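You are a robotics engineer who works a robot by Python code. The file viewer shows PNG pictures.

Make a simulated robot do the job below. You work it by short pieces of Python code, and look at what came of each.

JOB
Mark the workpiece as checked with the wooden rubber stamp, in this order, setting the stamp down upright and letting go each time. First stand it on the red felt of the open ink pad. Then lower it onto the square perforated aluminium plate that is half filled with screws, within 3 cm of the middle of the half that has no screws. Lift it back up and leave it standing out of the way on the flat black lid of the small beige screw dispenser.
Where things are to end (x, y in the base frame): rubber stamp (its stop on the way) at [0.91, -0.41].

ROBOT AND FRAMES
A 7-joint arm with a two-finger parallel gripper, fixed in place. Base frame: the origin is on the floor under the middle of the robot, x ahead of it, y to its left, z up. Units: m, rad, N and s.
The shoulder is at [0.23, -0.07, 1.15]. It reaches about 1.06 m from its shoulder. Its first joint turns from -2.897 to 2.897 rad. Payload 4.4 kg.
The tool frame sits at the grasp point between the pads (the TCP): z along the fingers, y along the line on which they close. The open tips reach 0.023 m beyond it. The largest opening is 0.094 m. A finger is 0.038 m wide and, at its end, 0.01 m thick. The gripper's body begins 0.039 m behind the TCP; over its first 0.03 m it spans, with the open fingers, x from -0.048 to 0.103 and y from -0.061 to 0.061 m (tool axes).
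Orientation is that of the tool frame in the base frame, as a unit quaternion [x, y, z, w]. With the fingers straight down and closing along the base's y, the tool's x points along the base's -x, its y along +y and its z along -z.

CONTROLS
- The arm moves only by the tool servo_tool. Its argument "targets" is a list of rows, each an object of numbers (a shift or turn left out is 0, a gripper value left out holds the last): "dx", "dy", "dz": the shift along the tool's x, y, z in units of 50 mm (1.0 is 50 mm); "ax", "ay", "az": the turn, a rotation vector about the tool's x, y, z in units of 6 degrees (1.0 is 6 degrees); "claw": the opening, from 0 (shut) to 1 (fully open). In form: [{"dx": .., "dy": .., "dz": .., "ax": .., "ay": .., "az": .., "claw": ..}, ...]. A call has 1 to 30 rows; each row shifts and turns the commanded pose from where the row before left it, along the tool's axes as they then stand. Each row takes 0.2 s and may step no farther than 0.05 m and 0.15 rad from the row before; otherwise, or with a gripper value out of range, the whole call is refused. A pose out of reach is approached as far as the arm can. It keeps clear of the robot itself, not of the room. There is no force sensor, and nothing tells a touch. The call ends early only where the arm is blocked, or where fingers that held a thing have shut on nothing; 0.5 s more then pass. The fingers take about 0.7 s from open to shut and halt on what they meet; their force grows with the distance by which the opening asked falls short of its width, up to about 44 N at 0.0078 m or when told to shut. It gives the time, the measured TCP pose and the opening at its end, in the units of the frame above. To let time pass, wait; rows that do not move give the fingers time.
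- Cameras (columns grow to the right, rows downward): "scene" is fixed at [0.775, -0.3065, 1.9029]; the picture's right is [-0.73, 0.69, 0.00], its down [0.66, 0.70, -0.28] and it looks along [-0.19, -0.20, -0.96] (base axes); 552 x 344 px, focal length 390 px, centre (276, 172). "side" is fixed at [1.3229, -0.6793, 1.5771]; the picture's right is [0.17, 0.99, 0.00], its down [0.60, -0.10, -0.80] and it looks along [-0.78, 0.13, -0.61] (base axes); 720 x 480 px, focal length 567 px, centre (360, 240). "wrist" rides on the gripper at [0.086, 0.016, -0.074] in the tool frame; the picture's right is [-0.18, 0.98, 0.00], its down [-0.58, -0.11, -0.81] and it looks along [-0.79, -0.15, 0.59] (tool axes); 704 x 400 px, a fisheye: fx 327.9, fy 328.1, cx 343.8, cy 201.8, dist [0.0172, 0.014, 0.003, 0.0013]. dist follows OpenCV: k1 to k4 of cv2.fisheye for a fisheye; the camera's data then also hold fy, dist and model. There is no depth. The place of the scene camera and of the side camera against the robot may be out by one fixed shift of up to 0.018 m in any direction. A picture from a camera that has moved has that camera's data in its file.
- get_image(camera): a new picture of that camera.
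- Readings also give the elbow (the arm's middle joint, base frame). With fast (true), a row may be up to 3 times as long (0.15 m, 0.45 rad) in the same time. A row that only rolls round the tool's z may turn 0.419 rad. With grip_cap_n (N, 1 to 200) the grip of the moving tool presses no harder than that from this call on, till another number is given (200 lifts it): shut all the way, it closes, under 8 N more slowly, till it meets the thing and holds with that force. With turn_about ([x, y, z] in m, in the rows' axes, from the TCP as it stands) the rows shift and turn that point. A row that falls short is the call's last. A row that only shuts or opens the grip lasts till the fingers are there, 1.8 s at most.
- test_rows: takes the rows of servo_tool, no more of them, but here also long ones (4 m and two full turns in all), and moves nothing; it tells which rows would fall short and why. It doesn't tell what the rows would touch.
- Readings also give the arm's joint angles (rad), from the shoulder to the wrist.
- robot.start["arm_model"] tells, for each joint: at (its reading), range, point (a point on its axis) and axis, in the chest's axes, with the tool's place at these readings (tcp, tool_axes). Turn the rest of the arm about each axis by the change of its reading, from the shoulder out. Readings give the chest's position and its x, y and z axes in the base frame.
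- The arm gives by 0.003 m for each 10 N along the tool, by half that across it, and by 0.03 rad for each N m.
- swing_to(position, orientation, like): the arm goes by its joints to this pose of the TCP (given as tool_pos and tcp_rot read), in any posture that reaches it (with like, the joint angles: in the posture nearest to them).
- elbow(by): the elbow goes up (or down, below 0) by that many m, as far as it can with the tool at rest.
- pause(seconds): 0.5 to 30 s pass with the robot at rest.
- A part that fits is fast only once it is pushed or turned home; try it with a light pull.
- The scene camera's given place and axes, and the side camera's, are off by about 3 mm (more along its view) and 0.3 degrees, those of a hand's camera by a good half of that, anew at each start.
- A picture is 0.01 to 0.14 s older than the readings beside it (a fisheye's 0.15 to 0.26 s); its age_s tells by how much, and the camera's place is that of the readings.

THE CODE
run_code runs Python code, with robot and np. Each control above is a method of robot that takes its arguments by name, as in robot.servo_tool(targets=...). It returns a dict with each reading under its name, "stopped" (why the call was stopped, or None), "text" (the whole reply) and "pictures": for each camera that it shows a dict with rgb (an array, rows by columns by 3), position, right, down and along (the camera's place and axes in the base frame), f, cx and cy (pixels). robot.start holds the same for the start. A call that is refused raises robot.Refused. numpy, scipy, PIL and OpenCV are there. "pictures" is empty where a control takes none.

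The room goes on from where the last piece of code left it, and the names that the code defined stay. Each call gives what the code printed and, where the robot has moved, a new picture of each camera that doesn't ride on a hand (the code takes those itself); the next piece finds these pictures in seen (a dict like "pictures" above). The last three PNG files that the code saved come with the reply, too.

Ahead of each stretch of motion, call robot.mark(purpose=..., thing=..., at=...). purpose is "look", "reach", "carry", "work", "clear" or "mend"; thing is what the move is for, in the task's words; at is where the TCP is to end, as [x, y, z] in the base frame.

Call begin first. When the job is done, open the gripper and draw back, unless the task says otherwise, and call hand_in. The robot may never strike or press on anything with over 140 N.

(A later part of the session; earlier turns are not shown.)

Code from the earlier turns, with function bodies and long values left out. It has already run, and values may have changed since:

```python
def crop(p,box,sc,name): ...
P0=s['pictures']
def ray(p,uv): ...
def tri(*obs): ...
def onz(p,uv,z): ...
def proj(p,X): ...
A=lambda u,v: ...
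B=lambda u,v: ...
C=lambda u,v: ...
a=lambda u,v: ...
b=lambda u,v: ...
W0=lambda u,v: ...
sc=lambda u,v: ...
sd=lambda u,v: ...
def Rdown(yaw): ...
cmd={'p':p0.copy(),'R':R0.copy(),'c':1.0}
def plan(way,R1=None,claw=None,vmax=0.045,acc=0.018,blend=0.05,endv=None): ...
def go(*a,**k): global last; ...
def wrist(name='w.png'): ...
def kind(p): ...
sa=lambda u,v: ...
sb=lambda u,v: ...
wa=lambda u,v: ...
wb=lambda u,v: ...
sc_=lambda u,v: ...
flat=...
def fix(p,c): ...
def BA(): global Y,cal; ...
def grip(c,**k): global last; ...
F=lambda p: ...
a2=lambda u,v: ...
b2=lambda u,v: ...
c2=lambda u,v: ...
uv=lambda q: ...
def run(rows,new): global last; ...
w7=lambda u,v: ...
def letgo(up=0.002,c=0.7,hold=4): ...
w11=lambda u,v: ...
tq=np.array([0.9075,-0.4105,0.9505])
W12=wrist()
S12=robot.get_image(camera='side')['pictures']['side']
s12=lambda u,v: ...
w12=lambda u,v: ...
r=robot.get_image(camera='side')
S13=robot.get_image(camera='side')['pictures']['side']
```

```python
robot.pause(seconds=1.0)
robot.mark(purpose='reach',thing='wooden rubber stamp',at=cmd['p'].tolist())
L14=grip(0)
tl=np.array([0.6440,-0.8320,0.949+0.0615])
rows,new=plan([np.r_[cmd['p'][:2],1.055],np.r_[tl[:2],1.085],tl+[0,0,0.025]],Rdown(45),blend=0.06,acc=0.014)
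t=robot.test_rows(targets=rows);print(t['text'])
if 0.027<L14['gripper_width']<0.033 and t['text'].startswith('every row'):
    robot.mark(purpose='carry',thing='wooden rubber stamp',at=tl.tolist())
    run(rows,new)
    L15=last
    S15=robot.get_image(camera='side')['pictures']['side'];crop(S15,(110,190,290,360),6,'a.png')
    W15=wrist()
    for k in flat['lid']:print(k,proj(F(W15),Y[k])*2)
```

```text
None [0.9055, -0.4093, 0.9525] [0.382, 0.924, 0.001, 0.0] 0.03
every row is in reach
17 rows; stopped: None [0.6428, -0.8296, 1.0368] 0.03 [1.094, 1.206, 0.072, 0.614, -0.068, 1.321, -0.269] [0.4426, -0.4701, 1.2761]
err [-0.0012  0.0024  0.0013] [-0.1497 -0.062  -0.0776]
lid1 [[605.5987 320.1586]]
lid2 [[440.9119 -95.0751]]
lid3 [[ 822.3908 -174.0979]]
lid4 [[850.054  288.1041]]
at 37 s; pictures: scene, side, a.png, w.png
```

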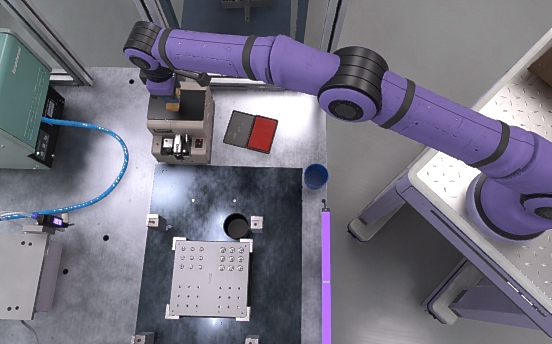

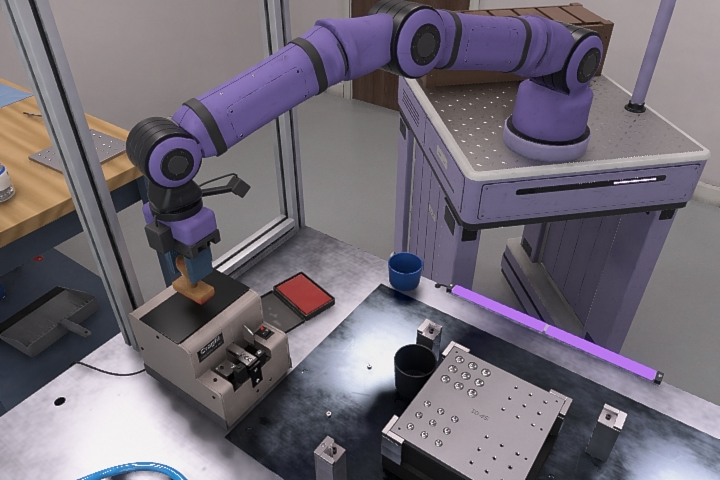

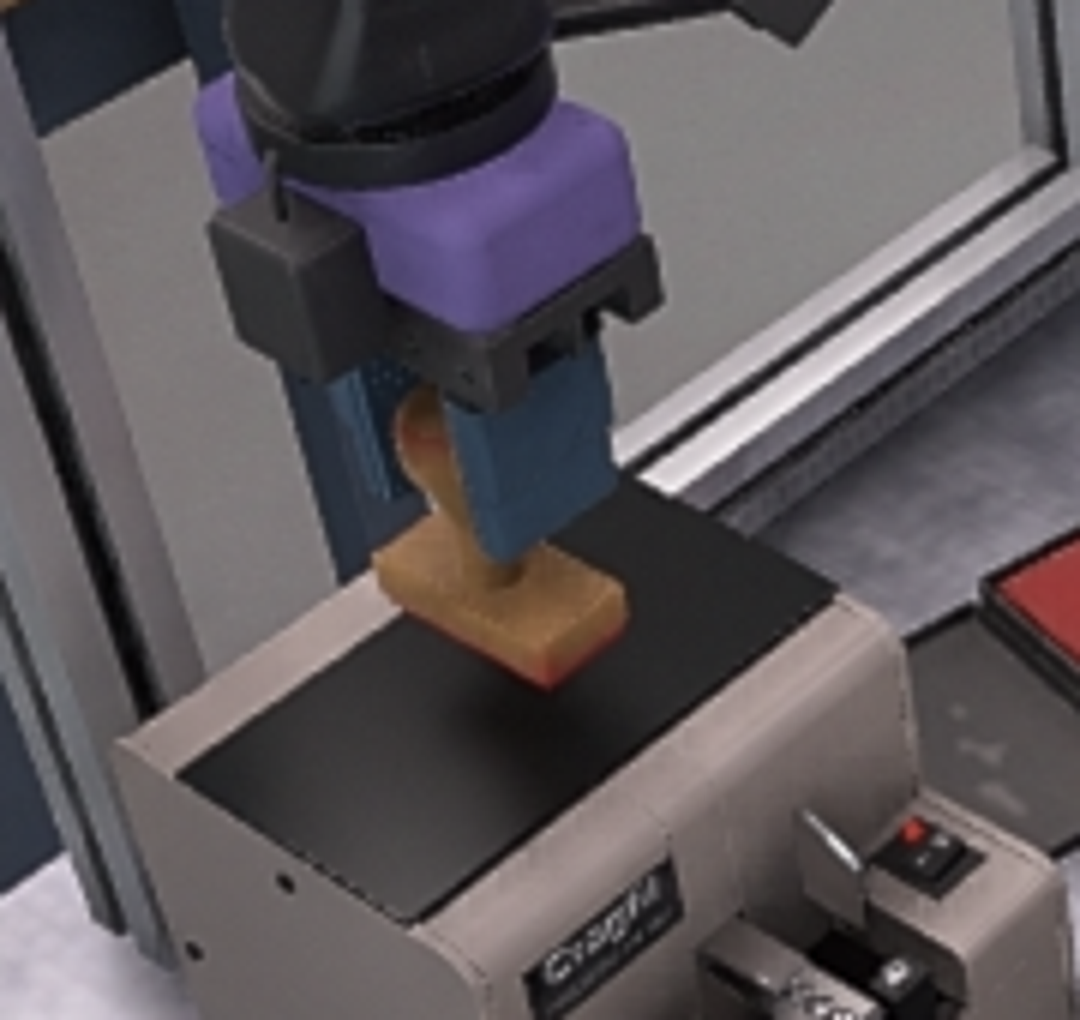

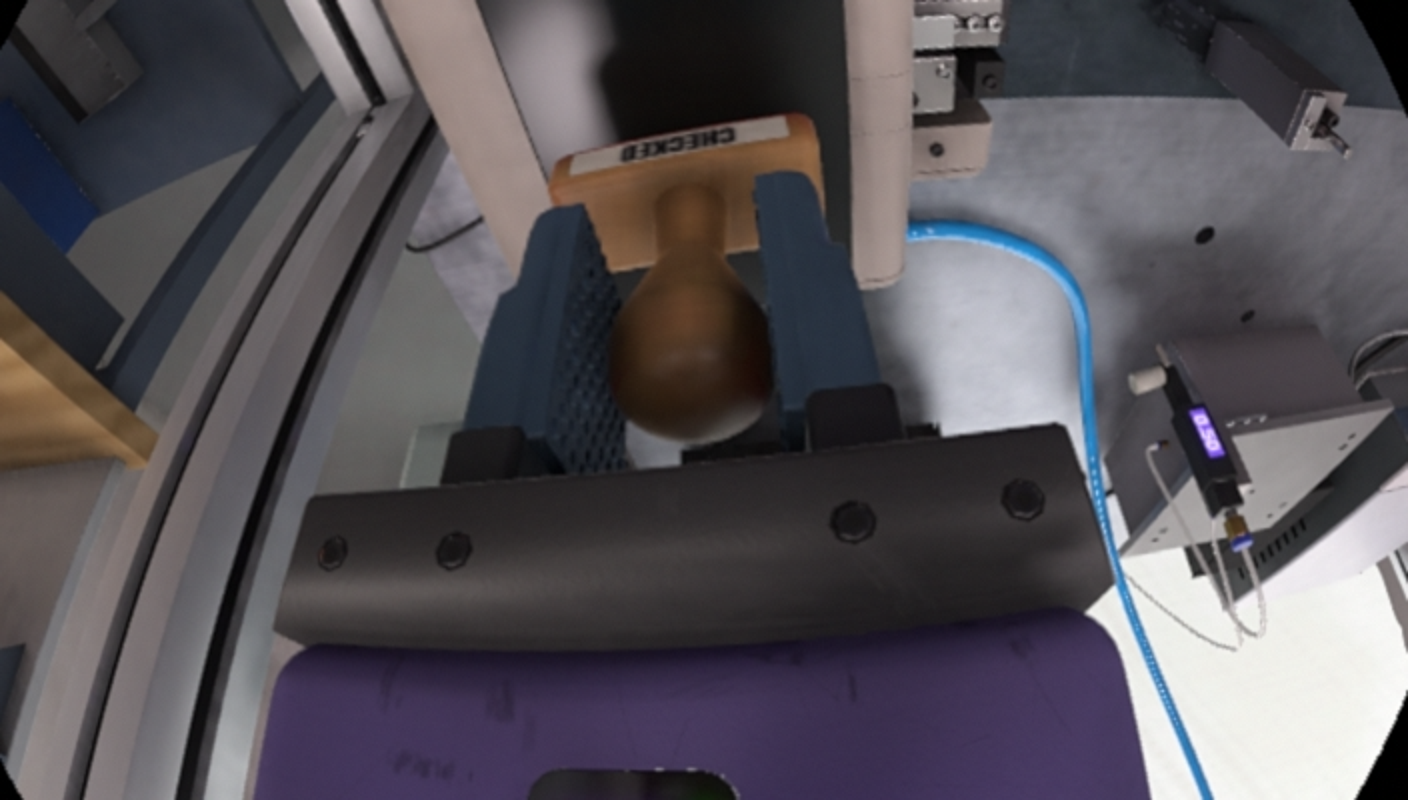

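```python
print('lid width',uv(Y['lid4'])-uv(Y['lid1']),uv(Y['lid3'])-uv(Y['lid2']),'tcp',uv(last['tool_pos']))
for z in(0.945,0.949,0.953):
    e=[uv(onz(F(W15),(u/2,v/2),z))[0] for u,v in[(480,5),(546,176),(845,5),(851,240)]]
    print(z,np.round(e,4),(e[2]+e[3]-e[0]-e[1])/2,np.mean(e))
```

```text
lid width [ 0.0878 -0.0007] [0.0879 0.0004] tcp [-0.1321  1.0411]
0.945 [-0.1778 -0.1777 -0.0868 -0.0873] 0.09070278485212235 -0.13240090627470577
0.949 [-0.1763 -0.1763 -0.0875 -0.088 ] 0.08851840143245507 -0.13202090922401435
0.953 [-0.1748 -0.1748 -0.0883 -0.0887] 0.08633401801278799 -0.13164091217332297
at 37 s; pictures: none, as the robot has not moved
```

```python
tl=np.array([0.6440,-0.8320,1.0085])
robot.mark(purpose='carry',thing='wooden rubber stamp',at=tl.tolist())
run(*plan([tl],acc=0.010,endv=0.003,vmax=0.012))
S16=robot.get_image(camera='side')['pictures']['side'];crop(S16,(110,190,290,360),6,'a.png')
W16=wrist()
```

```text
5 rows; stopped: None [0.6441, -0.8298, 1.0146] 0.03 [1.094, 1.23, 0.07, 0.62, -0.066, 1.29, -0.269] [0.4408, -0.4714, 1.2663]
err [0.0001 0.0022 0.0061] [-0.      0.     -0.1836]
at 38 s; pictures: scene, side, a.png, w.png
```

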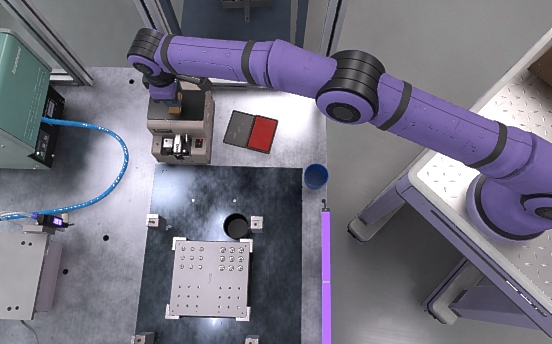

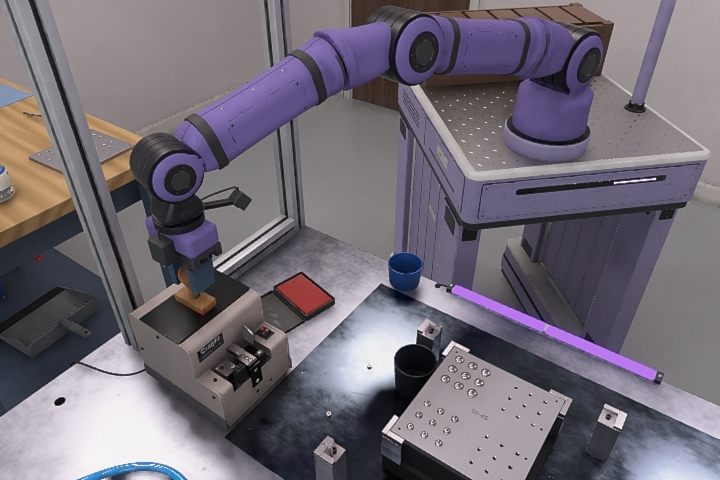

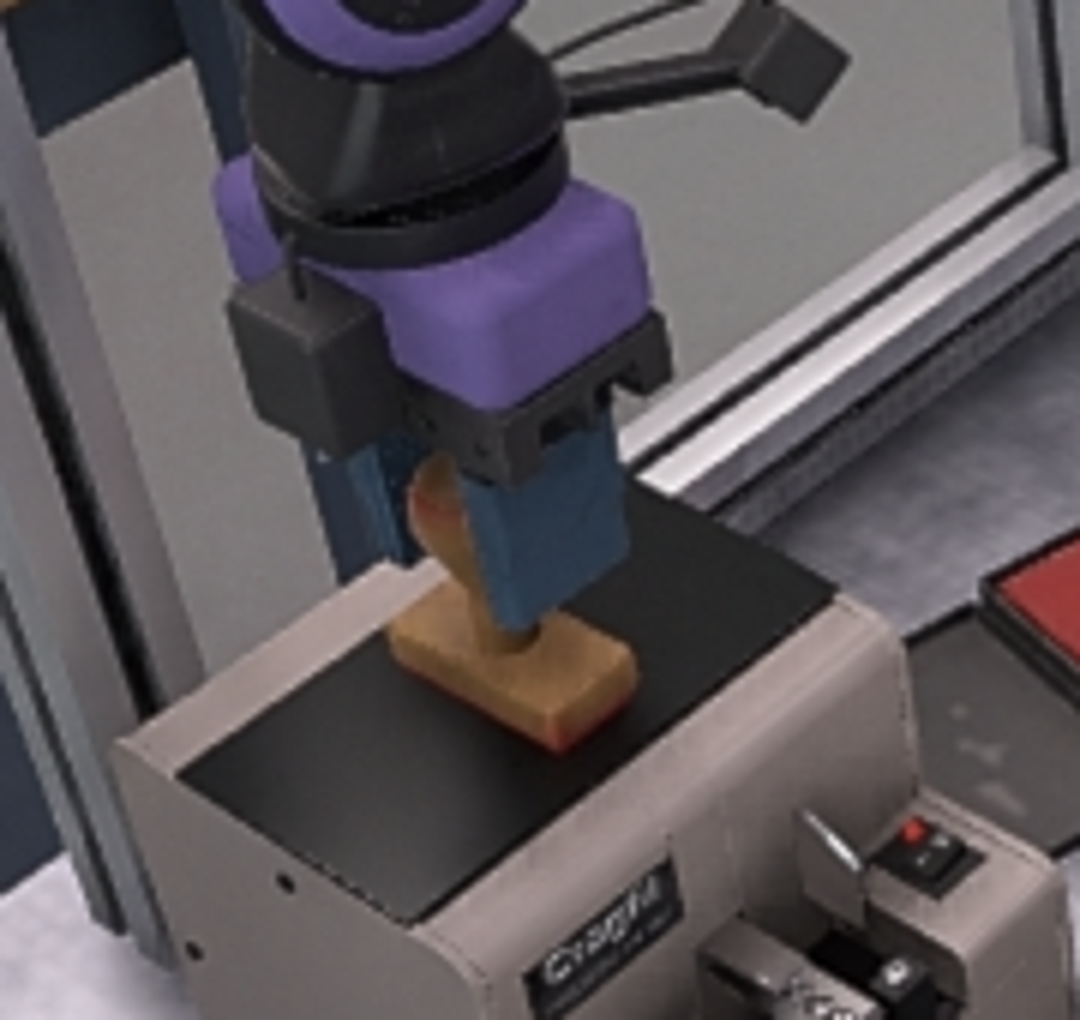

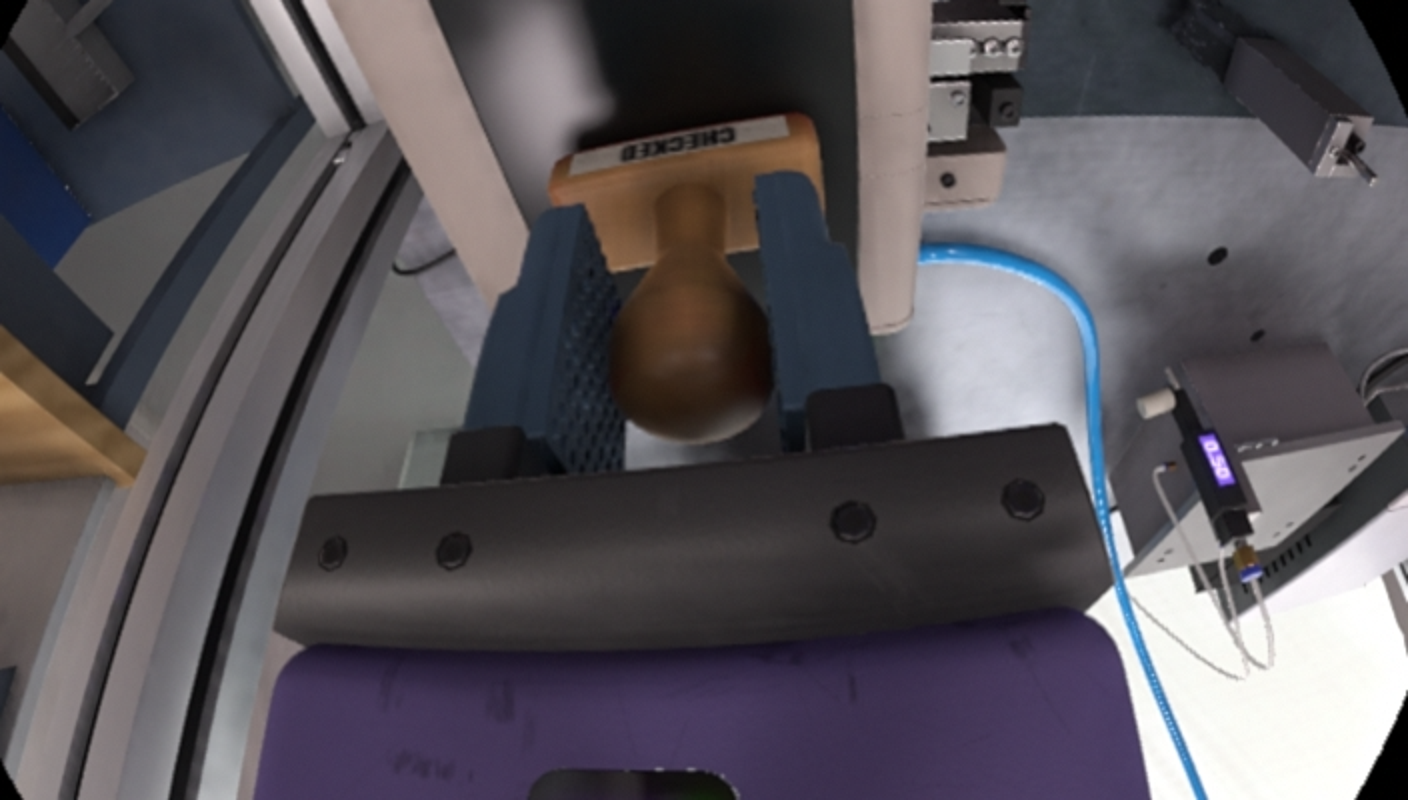

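```python
letgo(up=0.004,c=0.75,hold=2)
end=np.array([0.60,-0.68,1.13])
if last['gripper_width']>0.06:
    robot.mark(purpose='clear',thing='wooden rubber stamp',at=end.tolist())
    run(*plan([cmd['p']+[0,0,0.085],end],blend=0.035,acc=0.014))
S17={k:robot.get_image(camera=k)['pictures'][k] for k in('scene','side')}
crop(S17['side'],(110,190,350,440),4,'a.png');crop(S17['scene'],(130,60,350,344),4,'b.png')
```

```text
3 rows; stopped: None [0.6429, -0.8298, 1.0119] 0.0699 [1.094, 1.227, 0.07, 0.627, -0.066, 1.286, -0.269] [0.4377, -0.4719, 1.2643]
err [-0.0011  0.0022 -0.0006] [-0.      0.     -0.1836]
9 rows; stopped: None [0.5986, -0.679, 1.1302] 0.0699 [1.093, 0.696, 0.105, 1.405, -0.075, 1.042, -0.192] [0.3871, -0.3654, 1.4811]
err [-0.0014  0.001   0.0002] [-0.      0.     -0.1836]
at 42 s; pictures: scene, side, a.png, b.png
```

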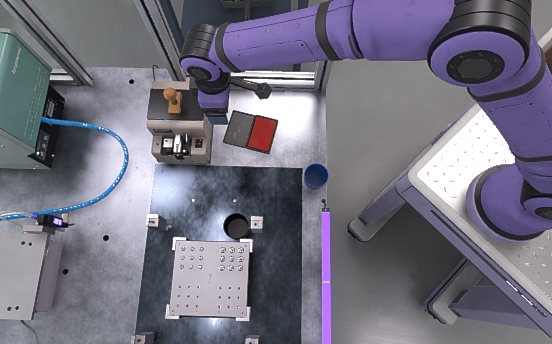

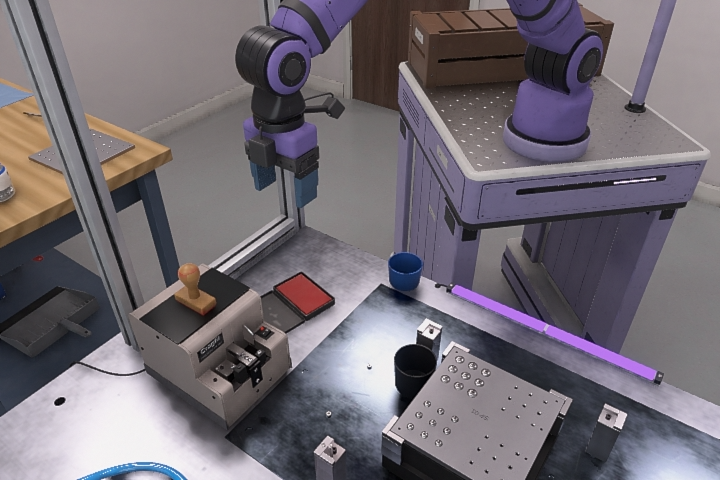

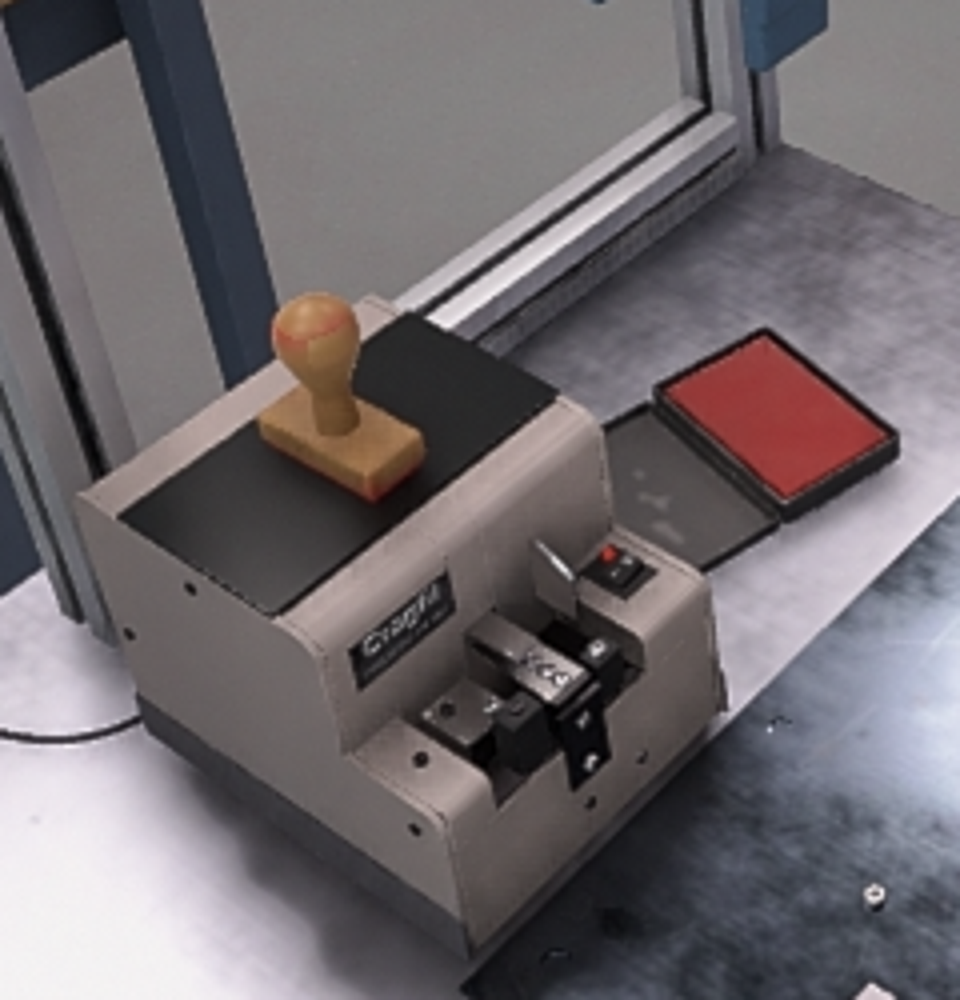

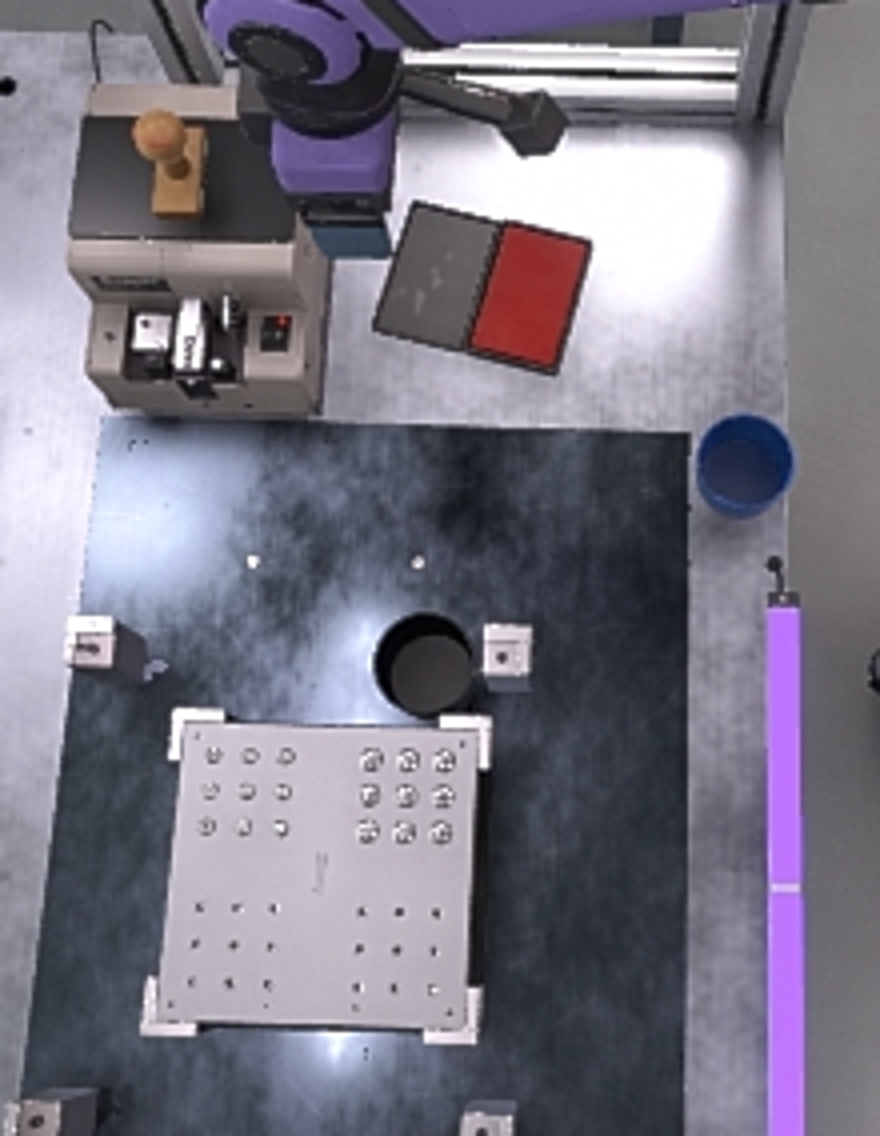

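Request:
hand_in()

```text
Handed in.
```

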